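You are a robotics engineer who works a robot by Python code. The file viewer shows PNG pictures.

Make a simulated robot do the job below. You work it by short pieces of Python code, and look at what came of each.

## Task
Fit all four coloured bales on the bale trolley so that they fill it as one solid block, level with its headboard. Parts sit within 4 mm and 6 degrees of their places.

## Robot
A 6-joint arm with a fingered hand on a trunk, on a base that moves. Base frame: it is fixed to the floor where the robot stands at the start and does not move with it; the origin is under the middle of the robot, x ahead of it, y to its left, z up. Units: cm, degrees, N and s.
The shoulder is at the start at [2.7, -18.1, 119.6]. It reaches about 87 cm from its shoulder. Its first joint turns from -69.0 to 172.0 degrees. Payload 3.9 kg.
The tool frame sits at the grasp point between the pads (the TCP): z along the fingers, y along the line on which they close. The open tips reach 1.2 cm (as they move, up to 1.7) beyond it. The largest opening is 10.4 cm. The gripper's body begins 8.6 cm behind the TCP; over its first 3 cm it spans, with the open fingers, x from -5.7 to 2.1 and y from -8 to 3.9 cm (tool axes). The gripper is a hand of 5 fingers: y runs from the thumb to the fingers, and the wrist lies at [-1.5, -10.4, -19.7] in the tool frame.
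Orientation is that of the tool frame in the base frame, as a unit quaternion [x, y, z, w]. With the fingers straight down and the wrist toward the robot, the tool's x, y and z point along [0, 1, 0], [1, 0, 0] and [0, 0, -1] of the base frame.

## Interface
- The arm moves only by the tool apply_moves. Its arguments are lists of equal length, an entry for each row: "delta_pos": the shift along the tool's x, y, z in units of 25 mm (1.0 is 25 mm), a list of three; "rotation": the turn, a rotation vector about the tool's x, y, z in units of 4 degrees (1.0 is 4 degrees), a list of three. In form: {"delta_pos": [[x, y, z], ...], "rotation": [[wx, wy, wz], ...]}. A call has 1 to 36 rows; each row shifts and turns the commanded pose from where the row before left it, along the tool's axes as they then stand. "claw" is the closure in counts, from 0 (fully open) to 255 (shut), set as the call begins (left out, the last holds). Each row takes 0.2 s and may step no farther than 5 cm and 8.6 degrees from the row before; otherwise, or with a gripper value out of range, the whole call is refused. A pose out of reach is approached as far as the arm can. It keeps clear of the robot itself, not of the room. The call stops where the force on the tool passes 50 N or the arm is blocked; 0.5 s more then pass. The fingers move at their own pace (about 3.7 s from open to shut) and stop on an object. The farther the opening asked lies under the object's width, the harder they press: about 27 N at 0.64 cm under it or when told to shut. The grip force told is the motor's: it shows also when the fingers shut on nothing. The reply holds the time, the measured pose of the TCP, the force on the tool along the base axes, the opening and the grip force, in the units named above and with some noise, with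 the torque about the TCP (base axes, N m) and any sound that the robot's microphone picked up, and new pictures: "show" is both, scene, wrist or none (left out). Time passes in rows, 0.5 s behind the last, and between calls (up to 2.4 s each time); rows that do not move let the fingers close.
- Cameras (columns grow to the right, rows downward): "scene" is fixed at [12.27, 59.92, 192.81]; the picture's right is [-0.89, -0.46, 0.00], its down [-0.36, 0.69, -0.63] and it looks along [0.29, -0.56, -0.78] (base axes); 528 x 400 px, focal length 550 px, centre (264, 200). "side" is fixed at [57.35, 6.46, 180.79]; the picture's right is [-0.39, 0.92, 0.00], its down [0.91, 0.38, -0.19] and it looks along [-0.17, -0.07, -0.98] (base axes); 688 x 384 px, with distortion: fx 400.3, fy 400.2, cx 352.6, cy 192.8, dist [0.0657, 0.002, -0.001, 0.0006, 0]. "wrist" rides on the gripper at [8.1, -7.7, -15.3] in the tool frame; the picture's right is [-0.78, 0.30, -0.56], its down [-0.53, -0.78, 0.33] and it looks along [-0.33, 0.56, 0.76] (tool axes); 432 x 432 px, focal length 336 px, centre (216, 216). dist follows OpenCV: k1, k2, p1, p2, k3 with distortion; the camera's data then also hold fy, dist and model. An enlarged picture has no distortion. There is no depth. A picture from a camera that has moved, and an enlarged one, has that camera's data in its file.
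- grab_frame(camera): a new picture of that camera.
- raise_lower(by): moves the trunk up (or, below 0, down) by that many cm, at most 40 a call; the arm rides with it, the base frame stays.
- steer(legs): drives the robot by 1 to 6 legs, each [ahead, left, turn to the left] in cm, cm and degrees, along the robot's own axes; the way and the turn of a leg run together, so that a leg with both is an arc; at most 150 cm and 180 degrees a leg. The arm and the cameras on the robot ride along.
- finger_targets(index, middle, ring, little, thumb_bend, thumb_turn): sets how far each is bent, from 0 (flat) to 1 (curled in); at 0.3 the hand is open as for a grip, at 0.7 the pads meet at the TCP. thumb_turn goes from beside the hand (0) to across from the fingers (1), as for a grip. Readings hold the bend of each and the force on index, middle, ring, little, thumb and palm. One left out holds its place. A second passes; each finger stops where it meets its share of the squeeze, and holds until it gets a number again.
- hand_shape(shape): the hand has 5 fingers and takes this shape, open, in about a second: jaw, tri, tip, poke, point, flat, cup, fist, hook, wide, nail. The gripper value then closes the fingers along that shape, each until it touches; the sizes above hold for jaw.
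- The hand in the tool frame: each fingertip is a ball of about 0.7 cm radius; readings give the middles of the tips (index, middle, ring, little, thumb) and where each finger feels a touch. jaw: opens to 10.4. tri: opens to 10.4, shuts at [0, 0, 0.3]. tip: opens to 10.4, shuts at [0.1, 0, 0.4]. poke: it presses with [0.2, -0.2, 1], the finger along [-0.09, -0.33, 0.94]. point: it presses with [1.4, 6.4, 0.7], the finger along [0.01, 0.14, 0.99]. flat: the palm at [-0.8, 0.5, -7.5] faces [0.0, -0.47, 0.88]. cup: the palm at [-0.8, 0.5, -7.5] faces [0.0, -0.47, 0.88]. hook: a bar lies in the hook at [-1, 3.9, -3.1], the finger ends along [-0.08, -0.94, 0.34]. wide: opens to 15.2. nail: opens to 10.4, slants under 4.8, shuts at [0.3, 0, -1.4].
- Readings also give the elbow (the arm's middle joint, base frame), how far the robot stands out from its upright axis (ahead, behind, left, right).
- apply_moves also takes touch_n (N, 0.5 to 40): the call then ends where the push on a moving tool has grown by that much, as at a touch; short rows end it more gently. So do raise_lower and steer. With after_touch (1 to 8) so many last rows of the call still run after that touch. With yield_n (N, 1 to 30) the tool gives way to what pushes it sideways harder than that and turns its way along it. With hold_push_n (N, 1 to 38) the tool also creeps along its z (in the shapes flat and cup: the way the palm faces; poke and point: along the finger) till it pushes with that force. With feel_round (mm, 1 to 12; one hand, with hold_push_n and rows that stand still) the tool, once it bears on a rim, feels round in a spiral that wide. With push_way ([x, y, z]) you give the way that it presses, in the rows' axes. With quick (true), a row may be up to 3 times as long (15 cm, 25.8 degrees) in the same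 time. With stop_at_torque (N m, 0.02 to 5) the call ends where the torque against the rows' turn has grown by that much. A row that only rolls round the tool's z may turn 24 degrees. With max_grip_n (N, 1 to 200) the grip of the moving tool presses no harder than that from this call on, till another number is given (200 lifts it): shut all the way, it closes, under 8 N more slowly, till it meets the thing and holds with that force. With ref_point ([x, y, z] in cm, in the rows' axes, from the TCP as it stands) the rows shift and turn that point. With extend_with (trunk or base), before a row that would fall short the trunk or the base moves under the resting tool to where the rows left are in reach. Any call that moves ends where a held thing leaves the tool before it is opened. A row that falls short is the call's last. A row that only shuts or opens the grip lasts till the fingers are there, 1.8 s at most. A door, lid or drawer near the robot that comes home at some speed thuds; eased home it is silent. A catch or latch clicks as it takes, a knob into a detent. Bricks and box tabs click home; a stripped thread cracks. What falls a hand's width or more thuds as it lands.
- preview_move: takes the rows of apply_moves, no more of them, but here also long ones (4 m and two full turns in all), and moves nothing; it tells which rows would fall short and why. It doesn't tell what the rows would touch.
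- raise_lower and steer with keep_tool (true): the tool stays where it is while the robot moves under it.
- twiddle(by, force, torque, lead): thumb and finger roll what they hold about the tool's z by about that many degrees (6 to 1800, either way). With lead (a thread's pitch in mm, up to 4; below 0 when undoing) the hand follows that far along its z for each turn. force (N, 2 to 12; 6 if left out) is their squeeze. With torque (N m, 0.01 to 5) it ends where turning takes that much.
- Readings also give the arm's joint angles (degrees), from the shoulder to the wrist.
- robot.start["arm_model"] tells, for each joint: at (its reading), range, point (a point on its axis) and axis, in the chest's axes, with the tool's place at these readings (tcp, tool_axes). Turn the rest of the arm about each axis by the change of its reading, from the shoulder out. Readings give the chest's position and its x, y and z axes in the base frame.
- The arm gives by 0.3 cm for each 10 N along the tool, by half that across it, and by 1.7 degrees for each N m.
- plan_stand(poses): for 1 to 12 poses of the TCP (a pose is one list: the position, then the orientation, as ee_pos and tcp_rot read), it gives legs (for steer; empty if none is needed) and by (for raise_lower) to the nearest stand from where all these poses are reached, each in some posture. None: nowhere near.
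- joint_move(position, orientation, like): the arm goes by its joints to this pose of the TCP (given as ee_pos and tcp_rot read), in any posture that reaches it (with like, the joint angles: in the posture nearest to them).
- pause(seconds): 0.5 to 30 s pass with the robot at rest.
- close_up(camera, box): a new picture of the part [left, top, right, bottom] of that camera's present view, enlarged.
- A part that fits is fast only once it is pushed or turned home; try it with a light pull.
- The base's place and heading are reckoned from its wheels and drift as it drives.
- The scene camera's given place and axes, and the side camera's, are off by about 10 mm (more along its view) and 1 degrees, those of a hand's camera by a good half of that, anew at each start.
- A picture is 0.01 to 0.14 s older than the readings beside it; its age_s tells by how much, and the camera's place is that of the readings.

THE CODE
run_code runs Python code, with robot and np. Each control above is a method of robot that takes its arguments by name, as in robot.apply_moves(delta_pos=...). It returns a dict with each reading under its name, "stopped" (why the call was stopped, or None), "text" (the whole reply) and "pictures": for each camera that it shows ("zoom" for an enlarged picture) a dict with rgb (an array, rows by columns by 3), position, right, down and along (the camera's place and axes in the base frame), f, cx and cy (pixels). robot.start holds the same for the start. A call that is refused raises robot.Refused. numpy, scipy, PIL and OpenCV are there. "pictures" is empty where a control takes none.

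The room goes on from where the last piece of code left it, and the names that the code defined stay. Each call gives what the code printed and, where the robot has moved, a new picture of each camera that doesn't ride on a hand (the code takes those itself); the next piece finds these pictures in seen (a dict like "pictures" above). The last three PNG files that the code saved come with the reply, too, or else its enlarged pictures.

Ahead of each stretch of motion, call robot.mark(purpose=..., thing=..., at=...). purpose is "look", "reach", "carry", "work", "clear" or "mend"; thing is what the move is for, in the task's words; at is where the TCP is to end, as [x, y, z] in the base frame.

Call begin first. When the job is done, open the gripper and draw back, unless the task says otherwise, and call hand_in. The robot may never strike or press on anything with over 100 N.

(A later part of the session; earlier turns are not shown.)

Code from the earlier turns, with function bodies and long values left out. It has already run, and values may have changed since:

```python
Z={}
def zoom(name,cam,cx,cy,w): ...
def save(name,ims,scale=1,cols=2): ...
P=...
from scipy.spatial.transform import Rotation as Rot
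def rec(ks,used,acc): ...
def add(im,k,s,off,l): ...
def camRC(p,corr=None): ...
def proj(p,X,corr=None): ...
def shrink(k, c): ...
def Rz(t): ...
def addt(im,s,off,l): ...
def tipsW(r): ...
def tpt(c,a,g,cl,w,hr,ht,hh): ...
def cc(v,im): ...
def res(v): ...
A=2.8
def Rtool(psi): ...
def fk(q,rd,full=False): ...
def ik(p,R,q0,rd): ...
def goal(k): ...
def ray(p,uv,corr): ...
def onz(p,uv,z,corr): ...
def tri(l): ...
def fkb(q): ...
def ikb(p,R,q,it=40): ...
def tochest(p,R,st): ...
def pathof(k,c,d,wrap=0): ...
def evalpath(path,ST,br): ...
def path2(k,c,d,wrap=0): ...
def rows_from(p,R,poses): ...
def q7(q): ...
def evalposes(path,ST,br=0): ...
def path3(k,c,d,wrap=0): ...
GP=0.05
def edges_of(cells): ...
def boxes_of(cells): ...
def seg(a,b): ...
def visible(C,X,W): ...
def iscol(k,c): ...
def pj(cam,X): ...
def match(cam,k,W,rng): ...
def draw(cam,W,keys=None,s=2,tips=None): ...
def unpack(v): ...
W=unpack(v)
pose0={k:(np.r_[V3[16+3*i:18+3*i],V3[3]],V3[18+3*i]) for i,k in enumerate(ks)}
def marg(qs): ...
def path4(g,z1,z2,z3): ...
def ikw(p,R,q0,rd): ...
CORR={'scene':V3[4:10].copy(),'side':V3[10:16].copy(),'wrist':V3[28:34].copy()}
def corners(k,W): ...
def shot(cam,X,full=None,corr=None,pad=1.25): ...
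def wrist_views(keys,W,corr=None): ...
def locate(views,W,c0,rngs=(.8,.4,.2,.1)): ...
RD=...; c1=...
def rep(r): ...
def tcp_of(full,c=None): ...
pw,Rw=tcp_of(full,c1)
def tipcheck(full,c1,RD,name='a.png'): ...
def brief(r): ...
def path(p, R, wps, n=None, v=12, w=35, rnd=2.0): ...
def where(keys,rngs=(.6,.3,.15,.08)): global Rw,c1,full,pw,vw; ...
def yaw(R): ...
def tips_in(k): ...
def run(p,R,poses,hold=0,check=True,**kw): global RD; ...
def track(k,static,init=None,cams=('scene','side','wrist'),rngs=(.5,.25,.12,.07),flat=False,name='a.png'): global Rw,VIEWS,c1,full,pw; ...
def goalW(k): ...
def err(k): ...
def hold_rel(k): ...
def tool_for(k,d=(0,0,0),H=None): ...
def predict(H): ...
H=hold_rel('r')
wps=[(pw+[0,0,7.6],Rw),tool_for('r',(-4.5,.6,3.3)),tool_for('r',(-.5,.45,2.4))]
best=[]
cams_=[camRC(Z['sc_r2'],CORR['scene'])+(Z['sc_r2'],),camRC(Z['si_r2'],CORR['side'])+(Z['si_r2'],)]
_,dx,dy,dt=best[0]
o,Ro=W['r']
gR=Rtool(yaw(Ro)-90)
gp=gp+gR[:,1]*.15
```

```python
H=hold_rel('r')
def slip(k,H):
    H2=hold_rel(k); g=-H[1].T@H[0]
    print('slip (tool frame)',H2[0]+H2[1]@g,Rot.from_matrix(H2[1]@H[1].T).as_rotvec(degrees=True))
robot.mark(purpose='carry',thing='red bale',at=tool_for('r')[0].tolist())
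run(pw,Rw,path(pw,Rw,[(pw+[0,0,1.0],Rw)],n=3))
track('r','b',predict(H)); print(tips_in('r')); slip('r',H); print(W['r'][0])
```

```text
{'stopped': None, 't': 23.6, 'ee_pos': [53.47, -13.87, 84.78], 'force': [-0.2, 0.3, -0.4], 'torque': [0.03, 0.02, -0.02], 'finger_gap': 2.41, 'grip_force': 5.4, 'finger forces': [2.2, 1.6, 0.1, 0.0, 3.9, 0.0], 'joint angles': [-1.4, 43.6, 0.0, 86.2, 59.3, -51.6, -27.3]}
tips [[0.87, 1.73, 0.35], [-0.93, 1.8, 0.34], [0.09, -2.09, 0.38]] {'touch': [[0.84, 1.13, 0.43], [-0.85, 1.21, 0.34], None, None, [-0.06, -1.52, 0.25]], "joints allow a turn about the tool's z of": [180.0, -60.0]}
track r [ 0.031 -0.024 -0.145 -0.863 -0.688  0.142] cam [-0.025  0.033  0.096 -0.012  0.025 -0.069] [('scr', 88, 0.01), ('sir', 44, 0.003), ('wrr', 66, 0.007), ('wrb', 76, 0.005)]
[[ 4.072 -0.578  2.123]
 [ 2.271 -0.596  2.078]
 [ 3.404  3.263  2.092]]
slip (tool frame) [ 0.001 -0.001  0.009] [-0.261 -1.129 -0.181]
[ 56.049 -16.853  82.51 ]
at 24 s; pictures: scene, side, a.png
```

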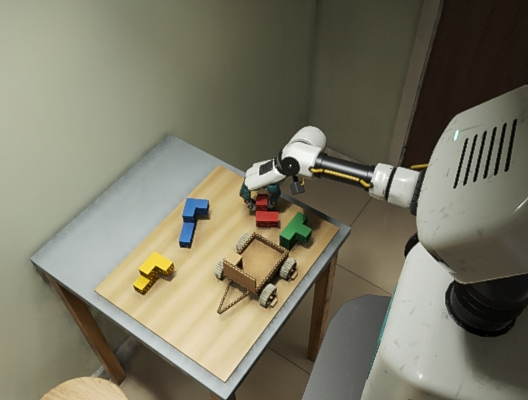

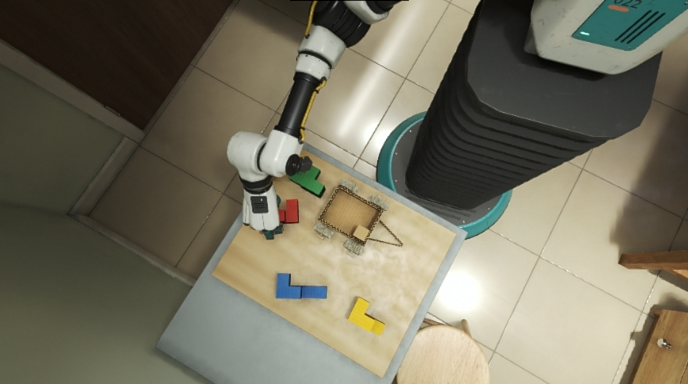

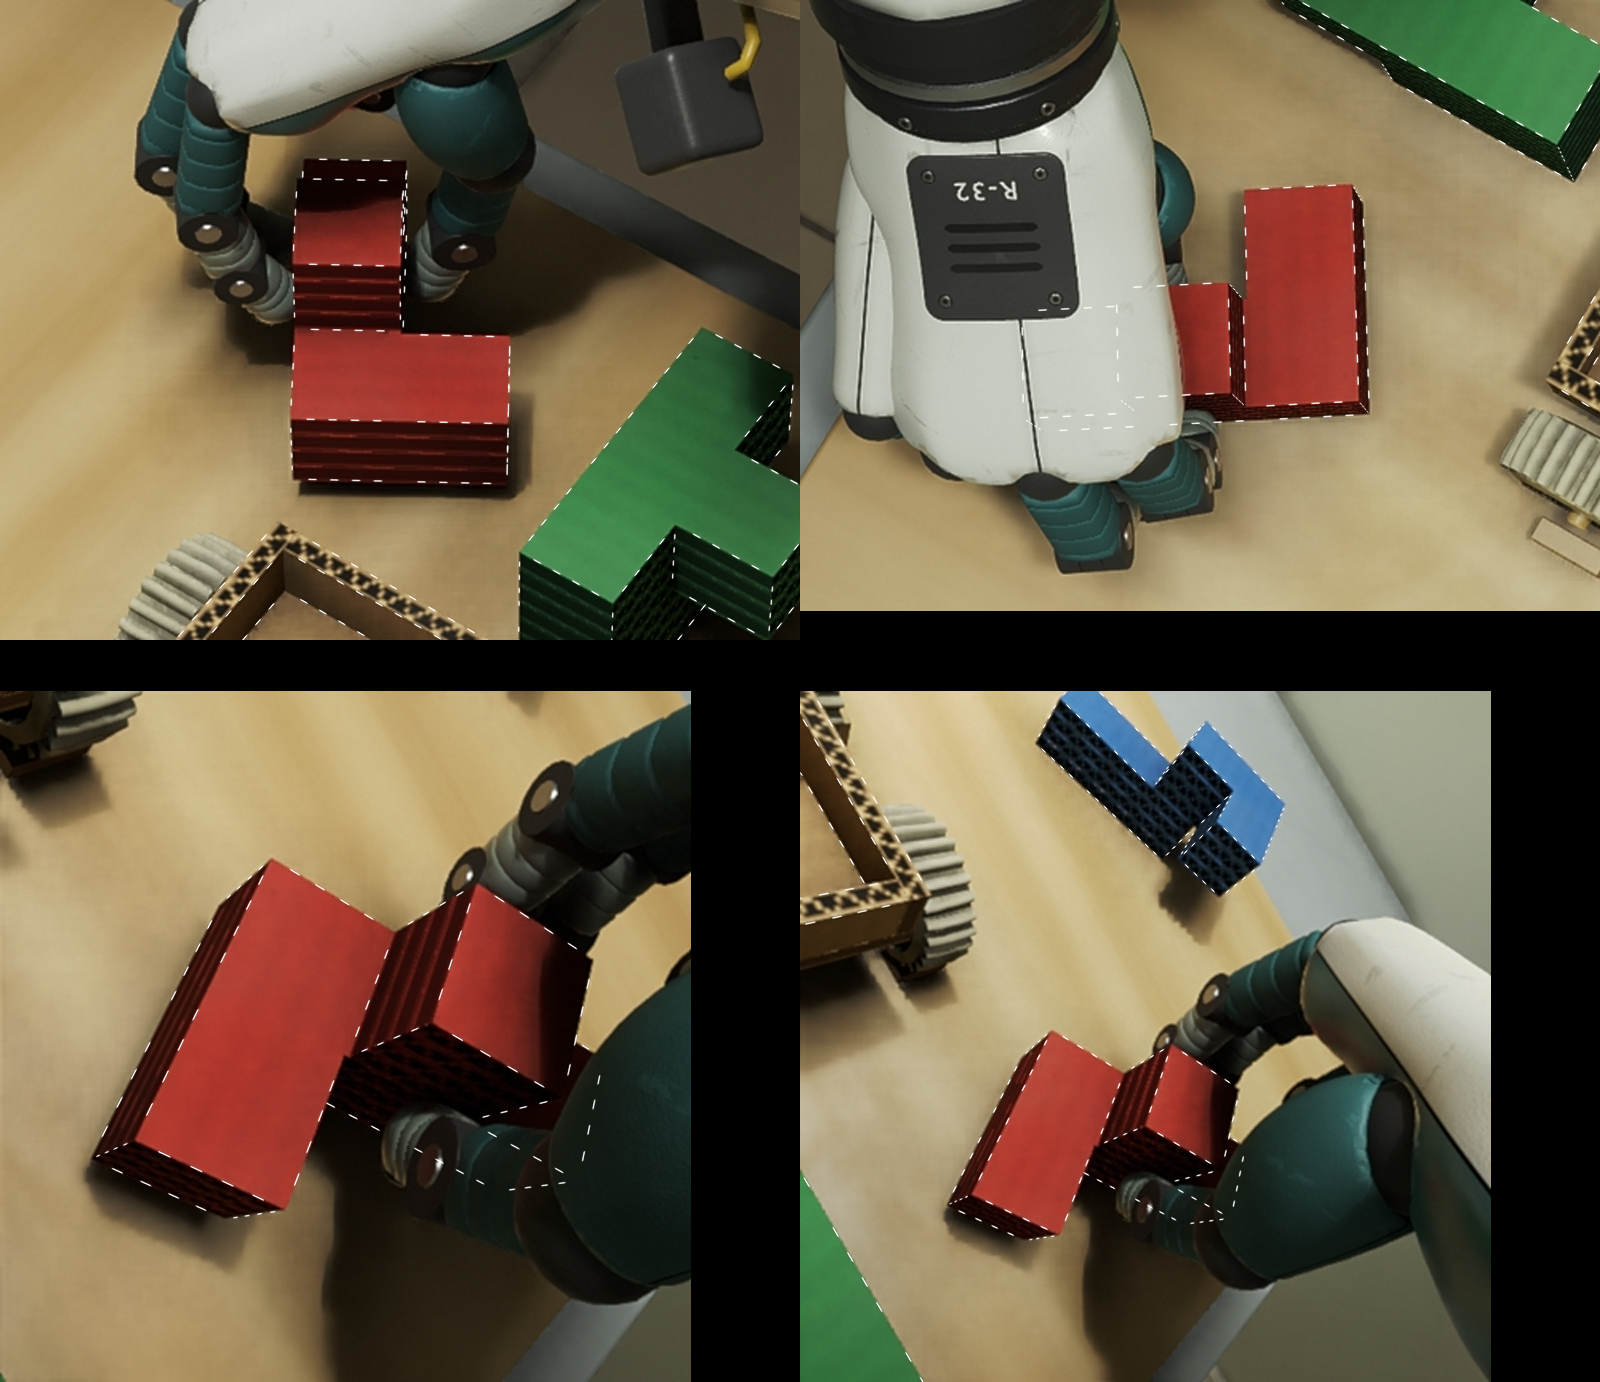

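```python
H=hold_rel('r')
run(pw,Rw,path(pw,Rw,[(pw+[0,0,2.0],Rw)],n=4))
track('r','b',predict(H)); print(tips_in('r')); slip('r',H); print(W['r'][0])
```

```text
{'stopped': None, 't': 24.8, 'ee_pos': [53.31, -14.02, 86.89], 'force': [-0.8, -0.8, 1.2], 'torque': [0.0, 0.0, 0.01], 'finger_gap': 2.51, 'grip_force': 4.8, 'finger forces': [2.9, 1.5, 0.0, 0.0, 4.4, 0.1], 'joint angles': [-3.0, 46.5, 0.0, 89.9, 60.2, -52.0, -23.8]}
tips [[0.87, 1.73, 0.35], [-0.93, 1.8, 0.34], [0.11, -2.15, 0.27]] {'touch': [[0.92, 1.11, 0.39], [-0.92, 1.24, 0.24], None, None, [0.11, -1.47, 0.15]], "joints allow a turn about the tool's z of": [190.0, -70.0]}
track r [-0.076  0.082  0.111 -0.411  0.984 -1.674] cam [-0.013  0.003 -0.122  0.068 -0.004 -0.159] [('scr', 86, 0.009), ('sir', 44, 0.004), ('wrr', 73, 0.008), ('wrb', 83, 0.006)]
[[ 4.078 -0.534  2.134]
 [ 2.278 -0.6    2.089]
 [ 3.328  3.348  2.137]]
slip (tool frame) [ 0.04   0.028 -0.022] [ 1.073 -0.045  1.511]
[ 55.86  -16.956  84.553]
at 25 s; pictures: scene, side, a.png
```

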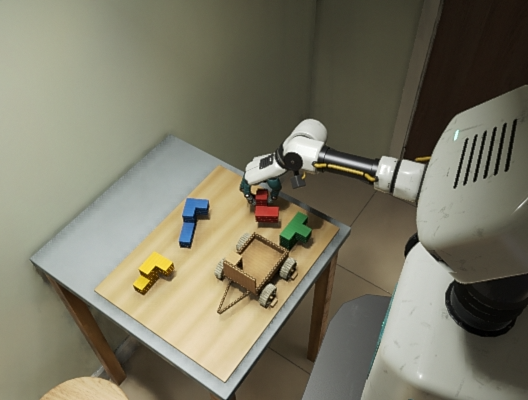

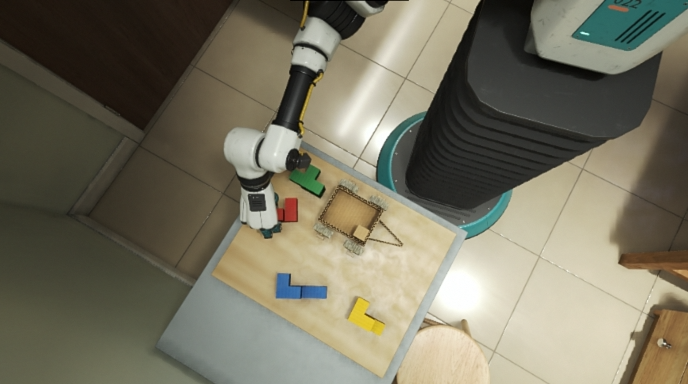

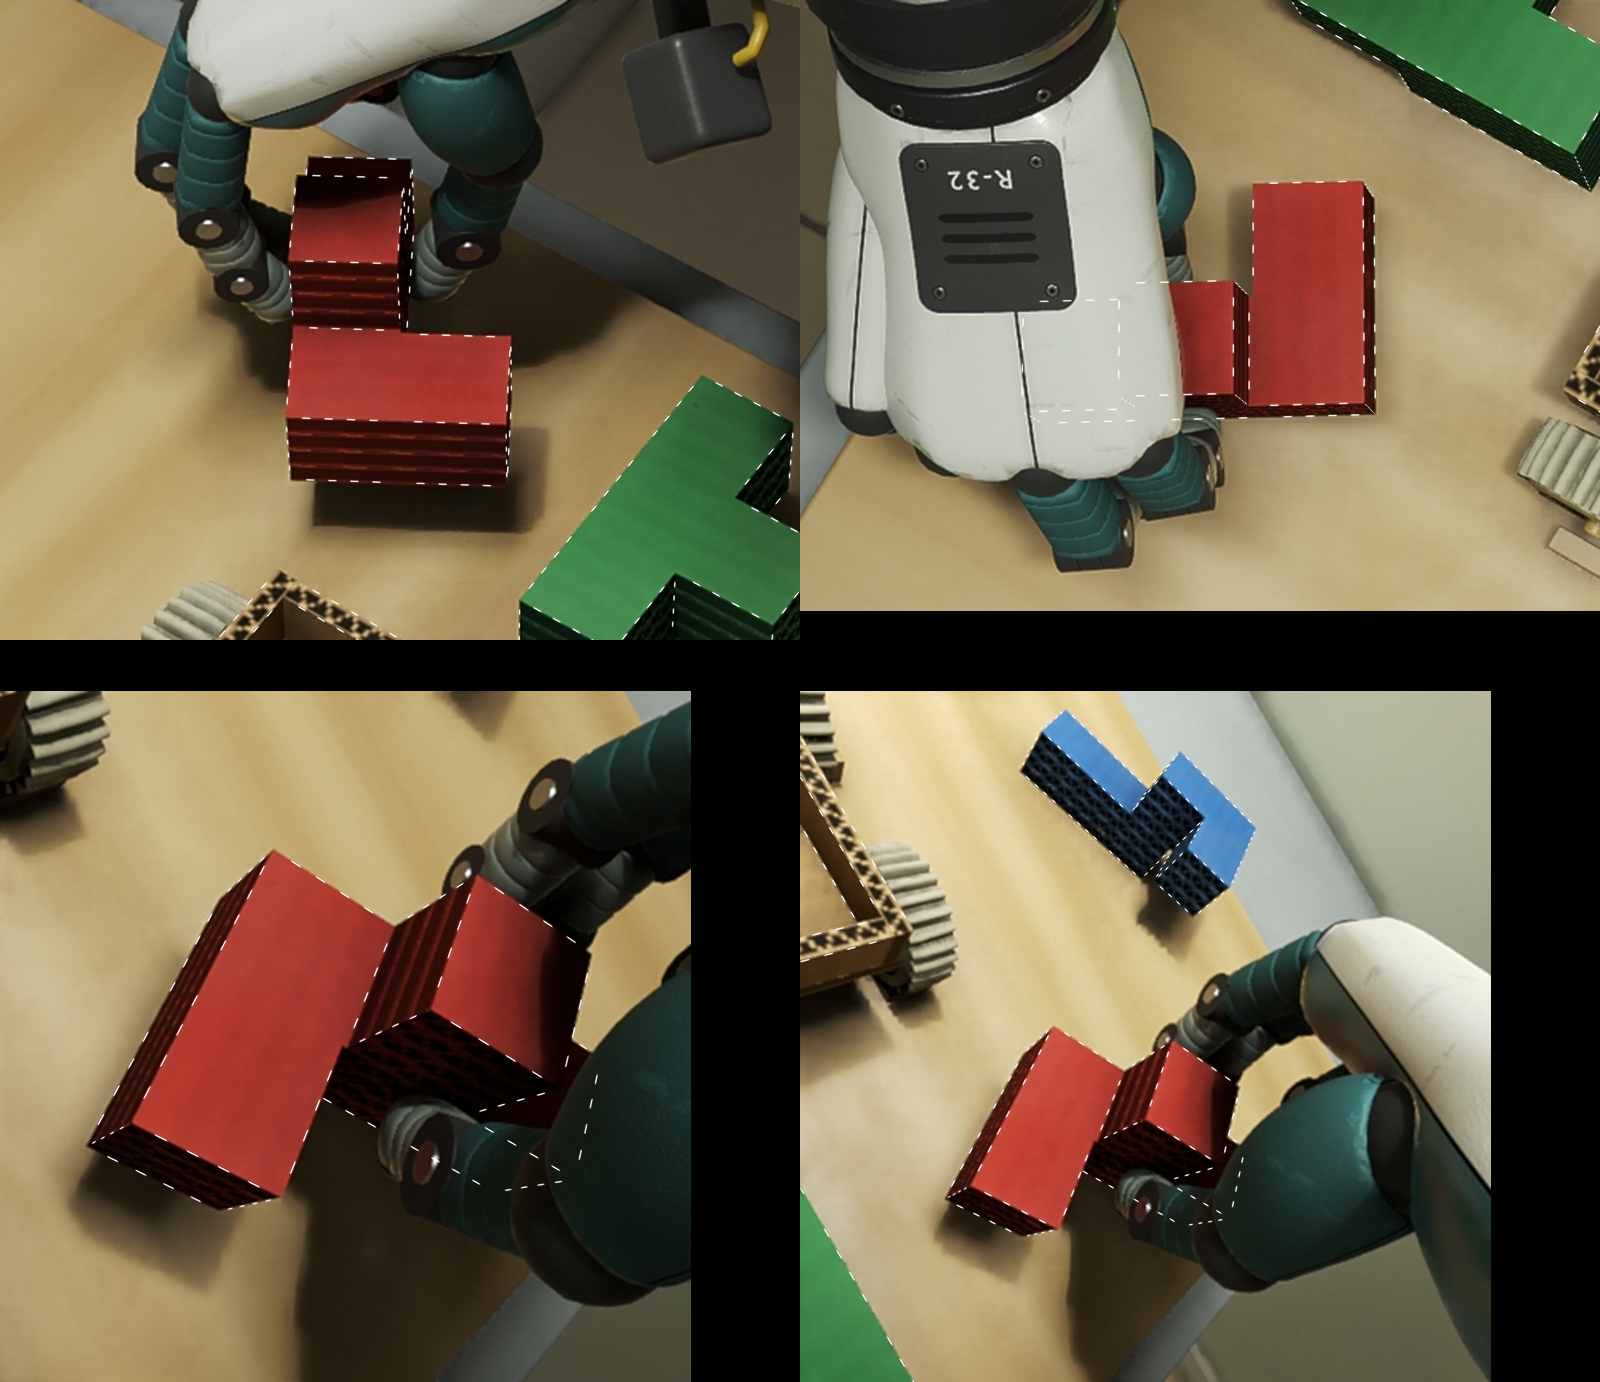

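```python
H=hold_rel('r')
wps=[(np.r_[pw[:2],90.9],Rw),tool_for('r',(-4.5,.8,3.0)),tool_for('r',(-.7,.6,2.4))]
run(pw,Rw,path(pw,Rw,wps,v=7,w=20,rnd=1.5),hold=1)
track('r','t',predict(H)); err('r'); slip('r',H); print(pw-wps[-1][0])
```

```text
{'stopped': None, 't': 29.0, 'ee_pos': [45.87, 2.07, 90.32], 'force': [-0.3, -0.7, 0.2], 'torque': [-0.02, 0.03, -0.02], 'finger_gap': 2.5, 'grip_force': 5.2, 'finger forces': [2.2, 1.7, 0.0, 0.1, 3.8, 0.0], 'joint angles': [-15.5, 13.9, 0.0, 122.4, 2.1, -70.1, 21.2]}
tips [[0.87, 1.73, 0.35], [-0.93, 1.8, 0.34], [0.03, -2.13, 0.32]] {'touch': [[0.91, 1.22, 0.45], [-0.9, 1.16, 0.25], None, None, [-0.04, -1.51, 0.34]], "joints allow a turn about the tool's z of": [20.0, -120.0]}
track r [ 0.326 -0.035  0.001 -0.524 -0.596  0.864] cam [-0.026 -0.303  0.16   0.009 -0.298  0.233] [('scr', 60, 0.011), ('sir', 43, 0.006), ('wrr', 69, 0.011), ('wrt', 94, 0.013)]
err r [-0.791  0.527  2.257] [-0.571  0.292  1.012]
slip (tool frame) [-0.024 -0.001  0.01 ] [-0.555 -0.069 -0.816]
[ 0.089 -0.064 -0.117]
at 29 s; pictures: scene, side, a.png
```

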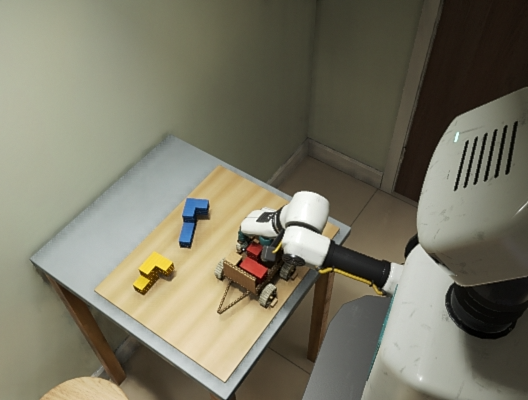

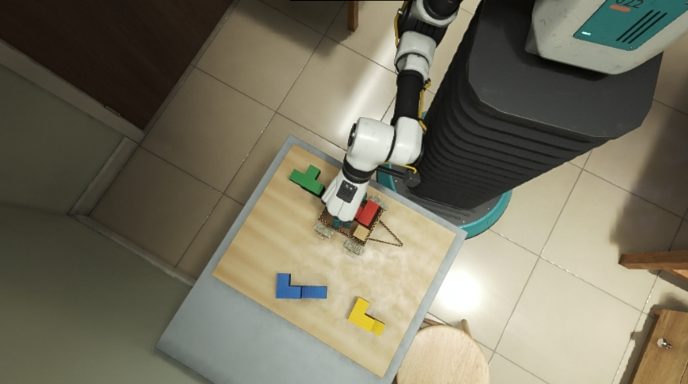

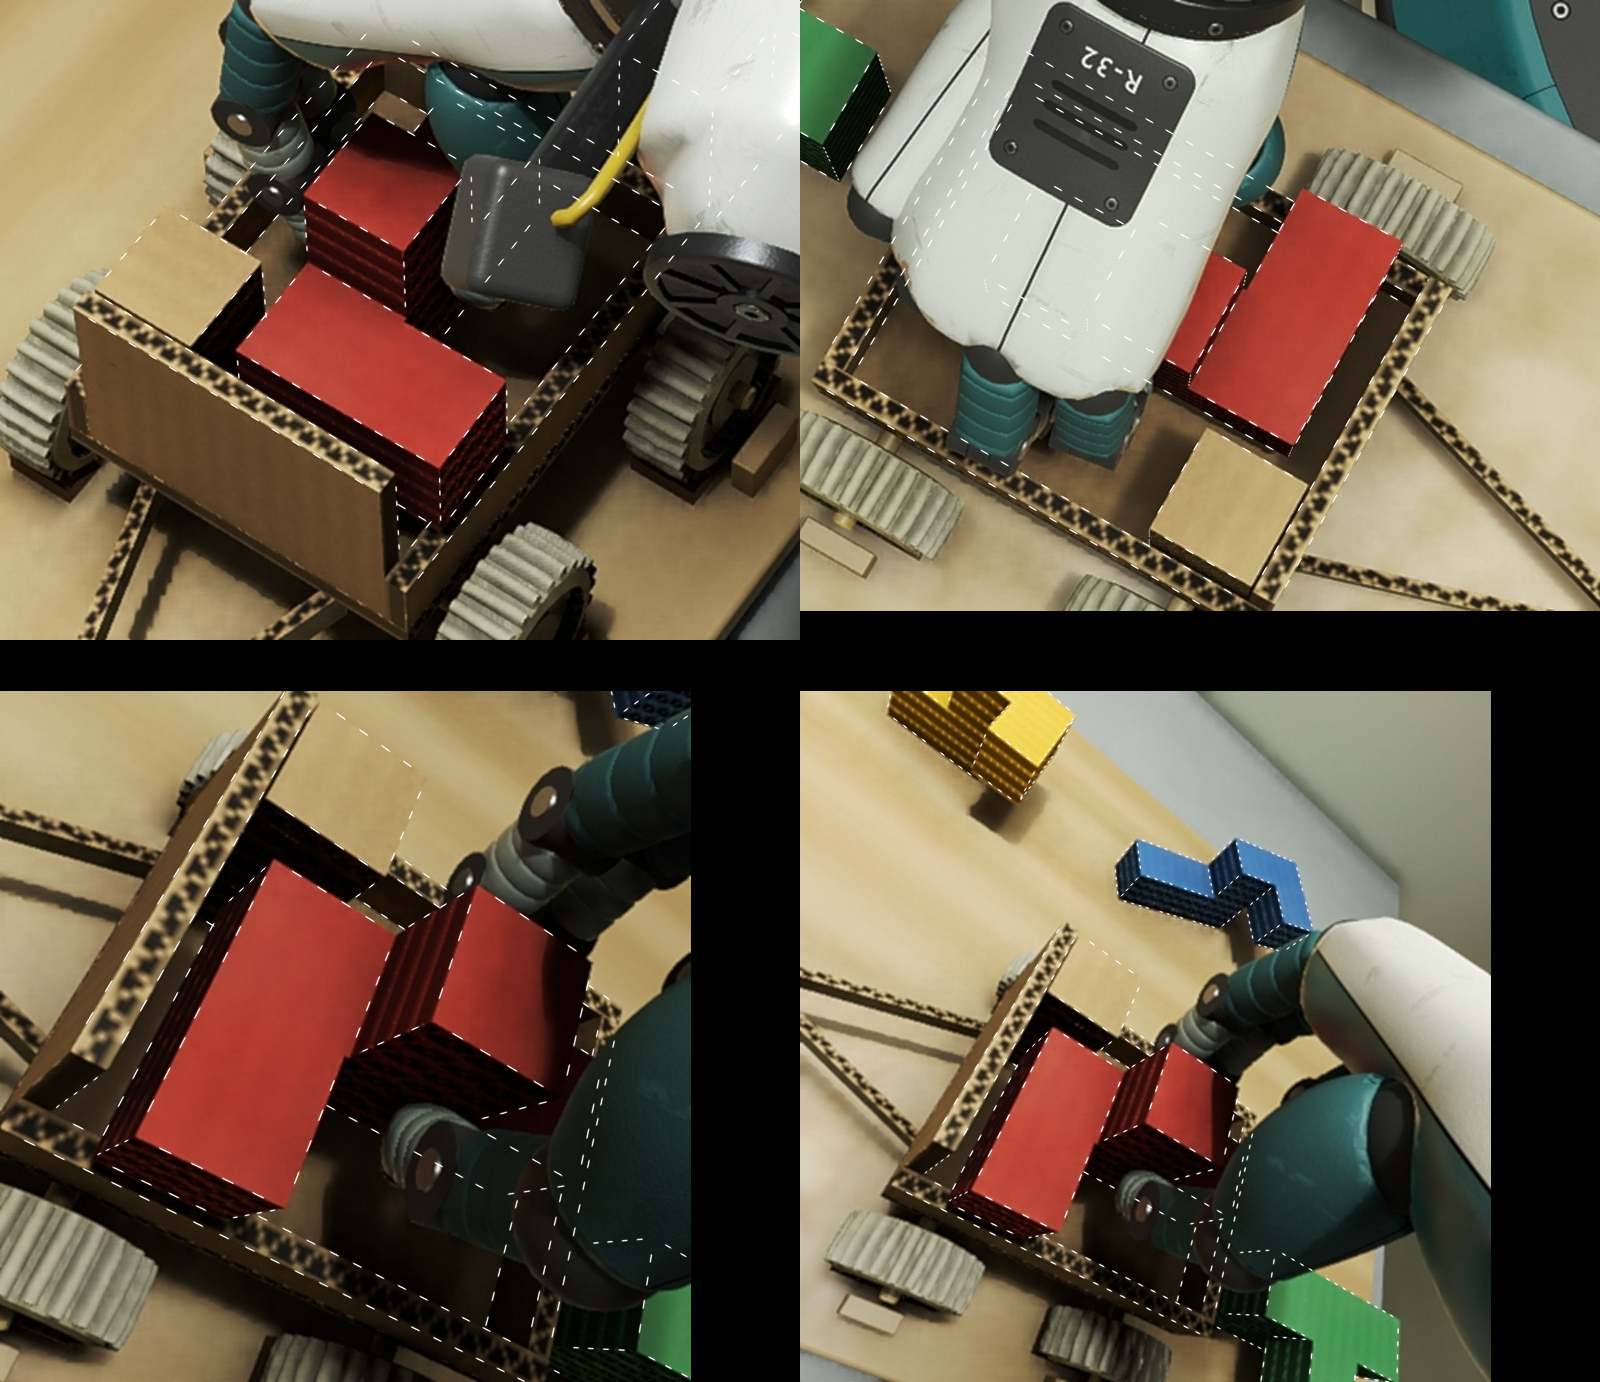

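```python
def move_to(k,d,static,n=3,**kw):
    H=hold_rel(k); t=tool_for(k,d)
    run(pw,Rw,path(pw,Rw,[t],n=n),**kw)
    track(k,static,predict(H),rngs=(.3,.15,.07)); slip(k,H); print('tcp miss',pw-t[0]); return err(k)
def outline(k,z=None):
    o,R=W['t']; og,Rg=goalW(k); pts=set()
    for c in P[k]:
        for dx in(0,1):
            for dy in(0,1):
                q=(c[0]+dx,c[1]+dy,c[2]+1); s_=shrink(k,q)
                if s_.all(): pts.add((q[0],q[1],c[2],s_[0],s_[1]))
    for q in sorted(pts,key=lambda q:q[2]):
        l=np.array([q[0]*A+GP*q[3],q[1]*A+GP*q[4],q[2]*A]); a=R.T@(og+Rg@l-o); b=R.T@(W[k][0]+W[k][1]@l-o); print('  ',a.round(2),(b-a).round(2))
move_to('r',(-.15,0,2.05),'tby'); outline('r')
```

```text
{'stopped': None, 't': 29.9, 'ee_pos': [46.41, 2.77, 89.83], 'force': [1.4, 0.9, -0.9], 'torque': [0.05, 0.01, -0.03], 'finger_gap': 2.5, 'grip_force': 5.1, 'finger forces': [2.3, 1.6, 0.0, 0.0, 3.8, 0.1], 'joint angles': [-13.8, 11.6, 0.0, 121.0, 0.8, -71.2, 20.7]}
tips [[0.87, 1.73, 0.35], [-0.93, 1.8, 0.34], [0.03, -2.13, 0.32]] {'touch': [[0.94, 1.25, 0.38], [-0.93, 1.14, 0.32], None, None, [0.02, -1.55, 0.36]], "joints allow a turn about the tool's z of": [20.0, -120.0]}
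track r [-0.097 -0.04   0.026 -0.262 -0.259 -0.008] cam [ 0.08   0.119 -0.054 -0.073  0.221 -0.097] [('scr', 46, 0.01), ('sir', 39, 0.01), ('wrr', 59, 0.011), ('wrt', 95, 0.008), ('wrb', 92, 0.009), ('wry', 54, 0.011)]
slip (tool frame) [-0.011  0.007 -0.032] [-0.324 -0.469  0.039]
tcp miss [-0.093  0.074 -0.111]
err r [-0.102  0.094  1.962] [-0.166  0.215 -0.026]
   [11.15  8.35  0.  ] [-0.11  0.09  1.94]
   [8.45 8.35 0.  ] [-0.11  0.09  1.95]
   [11.15  2.85  0.  ] [-0.11  0.09  1.95]
   [2.85 5.55 0.  ] [-0.11  0.09  1.98]
   [8.45 5.55 0.  ] [-0.11  0.09  1.96]
   [2.85 2.85 0.  ] [-0.11  0.09  1.99]
   [5.65 2.85 2.8 ] [-0.1   0.1   1.98]
   [8.35 2.85 2.8 ] [-0.1   0.1   1.96]
   [8.35 5.55 2.8 ] [-0.1   0.1   1.96]
   [5.65 5.55 2.8 ] [-0.1   0.1   1.97]
at 30 s; pictures: scene, side, a.png
```

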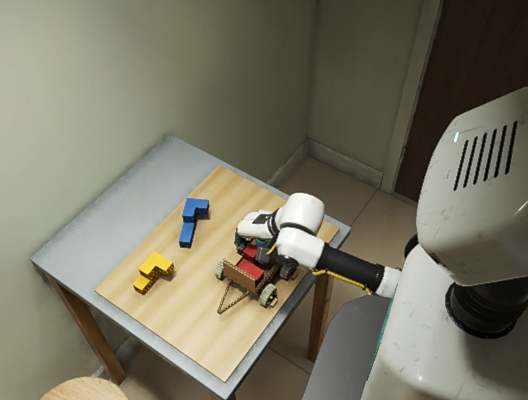

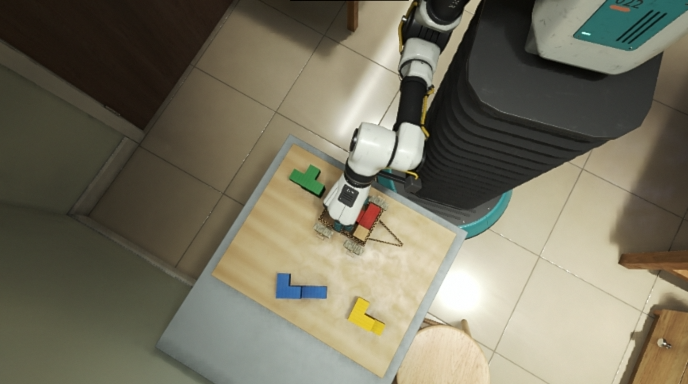

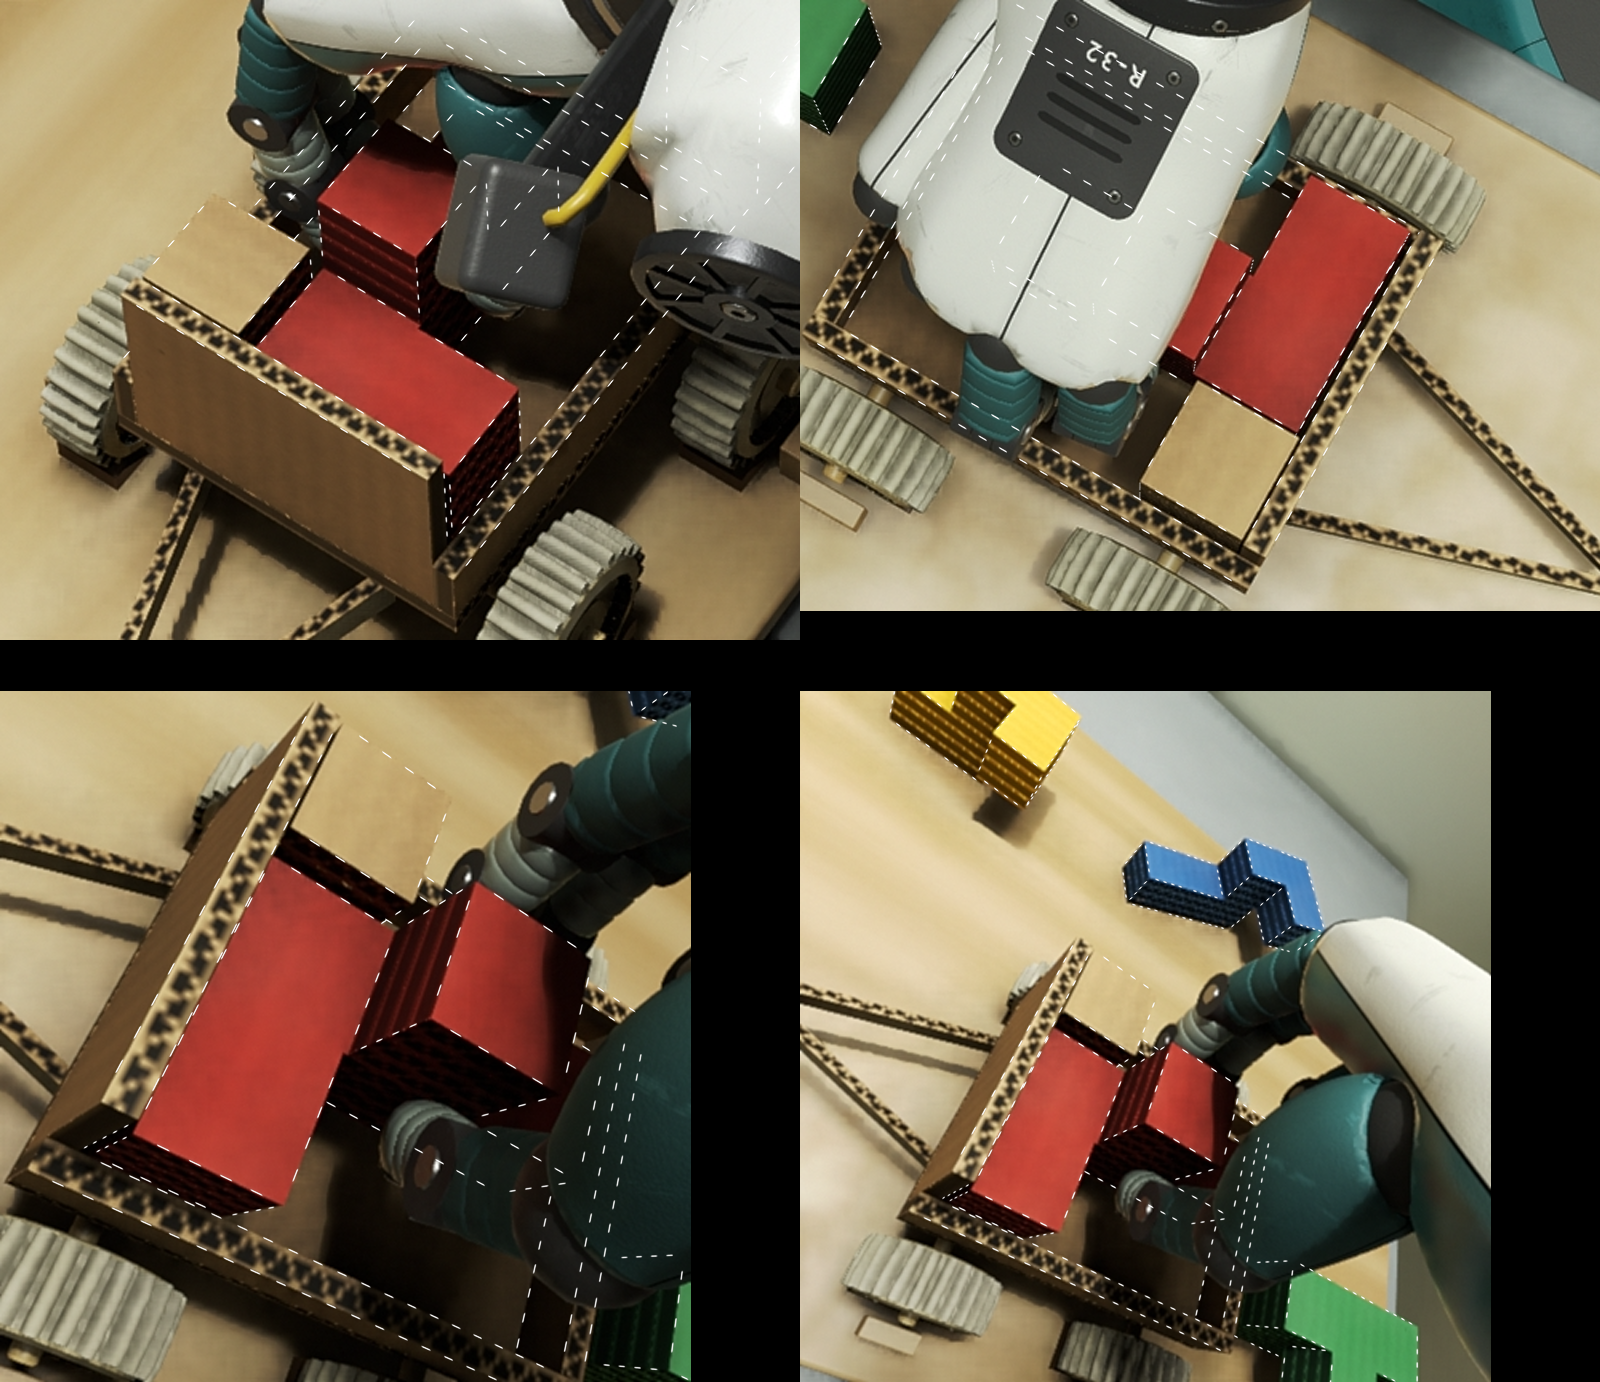

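```python
def steps(k,ds,static,**kw):
    H=hold_rel(k); ts=[tool_for(k,d) for d in ds]
    run(pw,Rw,ts,**kw)
    track(k,static,predict(H),rngs=(.3,.15,.07)); slip(k,H); print('tcp miss',pw-ts[-1][0]); return err(k)
steps('r',[(-.08,-.07,1.95),(-.06,-.07,1.75),(-.04,-.06,1.45),(-.02,-.04,1.1),(0,-.02,.8)],'tby',touch_n=2.5); outline('r')
```

```text
{'stopped': None, 't': 31.3, 'ee_pos': [46.46, 2.84, 88.91], 'force': [0.0, -0.1, -0.4], 'torque': [0.02, -0.01, 0.01], 'finger_gap': 2.5, 'grip_force': 4.8, 'finger forces': [2.2, 1.7, 0.0, 0.0, 3.8, 0.0], 'joint angles': [-13.8, 11.1, 0.0, 119.2, 0.4, -69.3, 20.4]}
tips [[0.87, 1.73, 0.35], [-0.93, 1.8, 0.34], [0.03, -2.13, 0.32]] {'touch': [[0.96, 1.22, 0.41], [-0.88, 1.16, 0.31], None, None, [0.03, -1.44, 0.27]], "joints allow a turn about the tool's z of": [20.0, -120.0]}
track r [ 0.113  0.107 -0.042  0.041  0.017 -0.065] cam [-0.084 -0.162  0.052  0.127  0.022 -0.09 ] [('scr', 40, 0.008), ('sir', 34, 0.009), ('wrr', 46, 0.007), ('wrt', 98, 0.011), ('wrb', 90, 0.008), ('wry', 49, 0.013)]
slip (tool frame) [-0.004  0.005 -0.   ] [-0.059  0.009 -0.066]
tcp miss [-0.015 -0.086  0.173]
err r [-0.093 -0.022  0.963] [-0.255  0.254  0.025]
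   [11.15  8.35  0.  ] [-0.1  -0.03  0.93]
   [8.45 8.35 0.  ] [-0.1  -0.03  0.94]
   [11.15  2.85  0.  ] [-0.1  -0.03  0.96]
   [2.85 5.55 0.  ] [-0.1  -0.03  0.98]
   [8.45 5.55 0.  ] [-0.1  -0.03  0.96]
   [2.85 2.85 0.  ] [-0.1  -0.03  0.99]
   [5.65 2.85 2.8 ] [-0.09 -0.02  0.98]
   [8.35 2.85 2.8 ] [-0.09 -0.02  0.97]
   [8.35 5.55 2.8 ] [-0.09 -0.02  0.96]
   [5.65 5.55 2.8 ] [-0.09 -0.02  0.97]
at 31 s; pictures: scene, side, a.png
```

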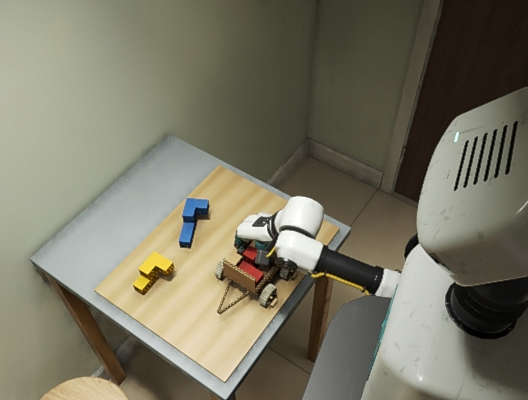

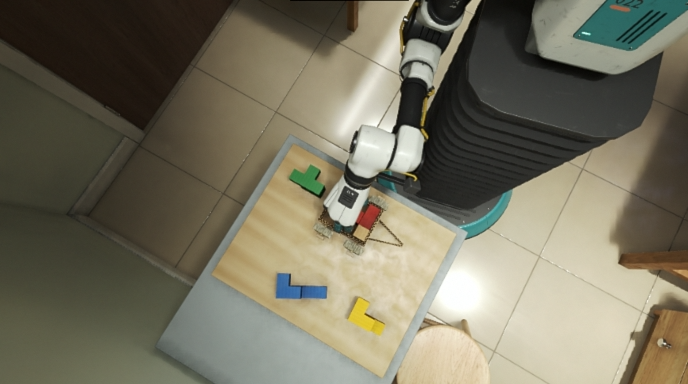

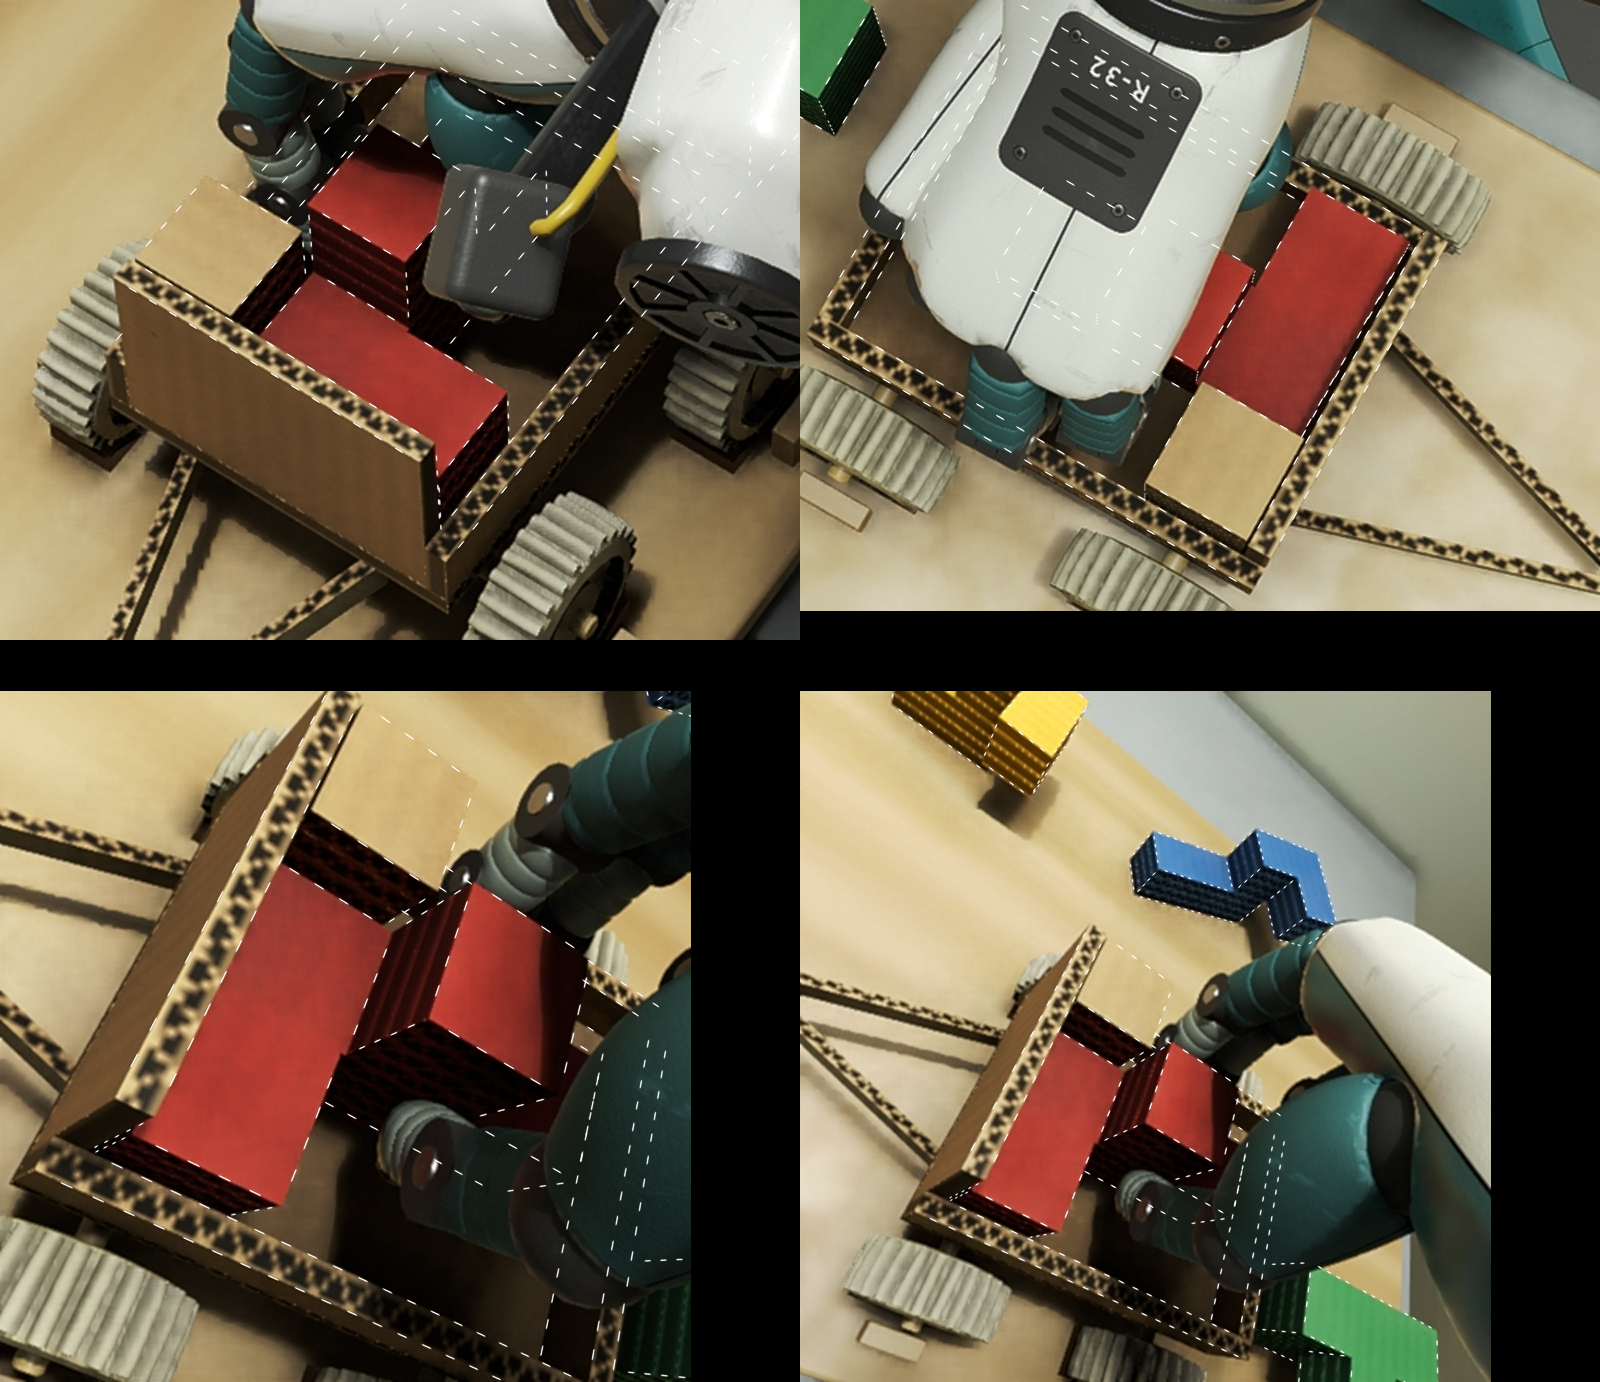

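```python
steps('r',[(-.05,-.01,.65),(-.02,0,.35),(-.01,0,.15),(-.01,0,.05)],'tby',touch_n=2.5); outline('r')
```

```text
{'stopped': None, 't': 32.4, 'ee_pos': [46.63, 2.89, 87.9], 'force': [-0.1, -0.5, 1.4], 'torque': [0.0, -0.02, -0.02], 'finger_gap': 2.54, 'grip_force': 4.7, 'finger forces': [2.3, 1.5, 0.1, 0.1, 3.9, 0.0], 'joint angles': [-13.8, 10.9, 0.0, 117.7, 0.7, -67.9, 20.4]}
tips [[0.87, 1.73, 0.35], [-0.93, 1.8, 0.34], [0.03, -2.13, 0.32]] {'touch': [[0.92, 1.18, 0.36], [-0.94, 1.18, 0.28], None, None, [0.05, -1.44, 0.25]], "joints allow a turn about the tool's z of": [20.0, -120.0]}
track r [-0.116 -0.156  0.051 -0.217  0.128  0.126] cam [ 0.172  0.174 -0.051 -0.176  0.035  0.045] [('scr', 39, 0.014), ('sir', 34, 0.013), ('wrr', 41, 0.011), ('wrt', 102, 0.013), ('wrb', 90, 0.01), ('wry', 44, 0.009)]
slip (tool frame) [ 0.011 -0.022  0.021] [ 0.202 -0.288  0.023]
tcp miss [0.075 0.028 0.029]
err r [ 0.04  -0.047  0.061] [ 0.142 -0.016  0.008]
   [11.15  8.35  0.  ] [ 0.04 -0.04  0.07]
   [8.45 8.35 0.  ] [ 0.04 -0.04  0.07]
   [11.15  2.85  0.  ] [ 0.04 -0.04  0.06]
   [2.85 5.55 0.  ] [ 0.04 -0.04  0.06]
   [8.45 5.55 0.  ] [ 0.04 -0.04  0.06]
   [2.85 2.85 0.  ] [ 0.04 -0.04  0.06]
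   [5.65 2.85 2.8 ] [ 0.04 -0.05  0.06]
   [8.35 2.85 2.8 ] [ 0.04 -0.05  0.06]
   [8.35 5.55 2.8 ] [ 0.04 -0.05  0.06]
   [5.65 5.55 2.8 ] [ 0.04 -0.05  0.06]
at 32 s; pictures: scene, side, a.png
```

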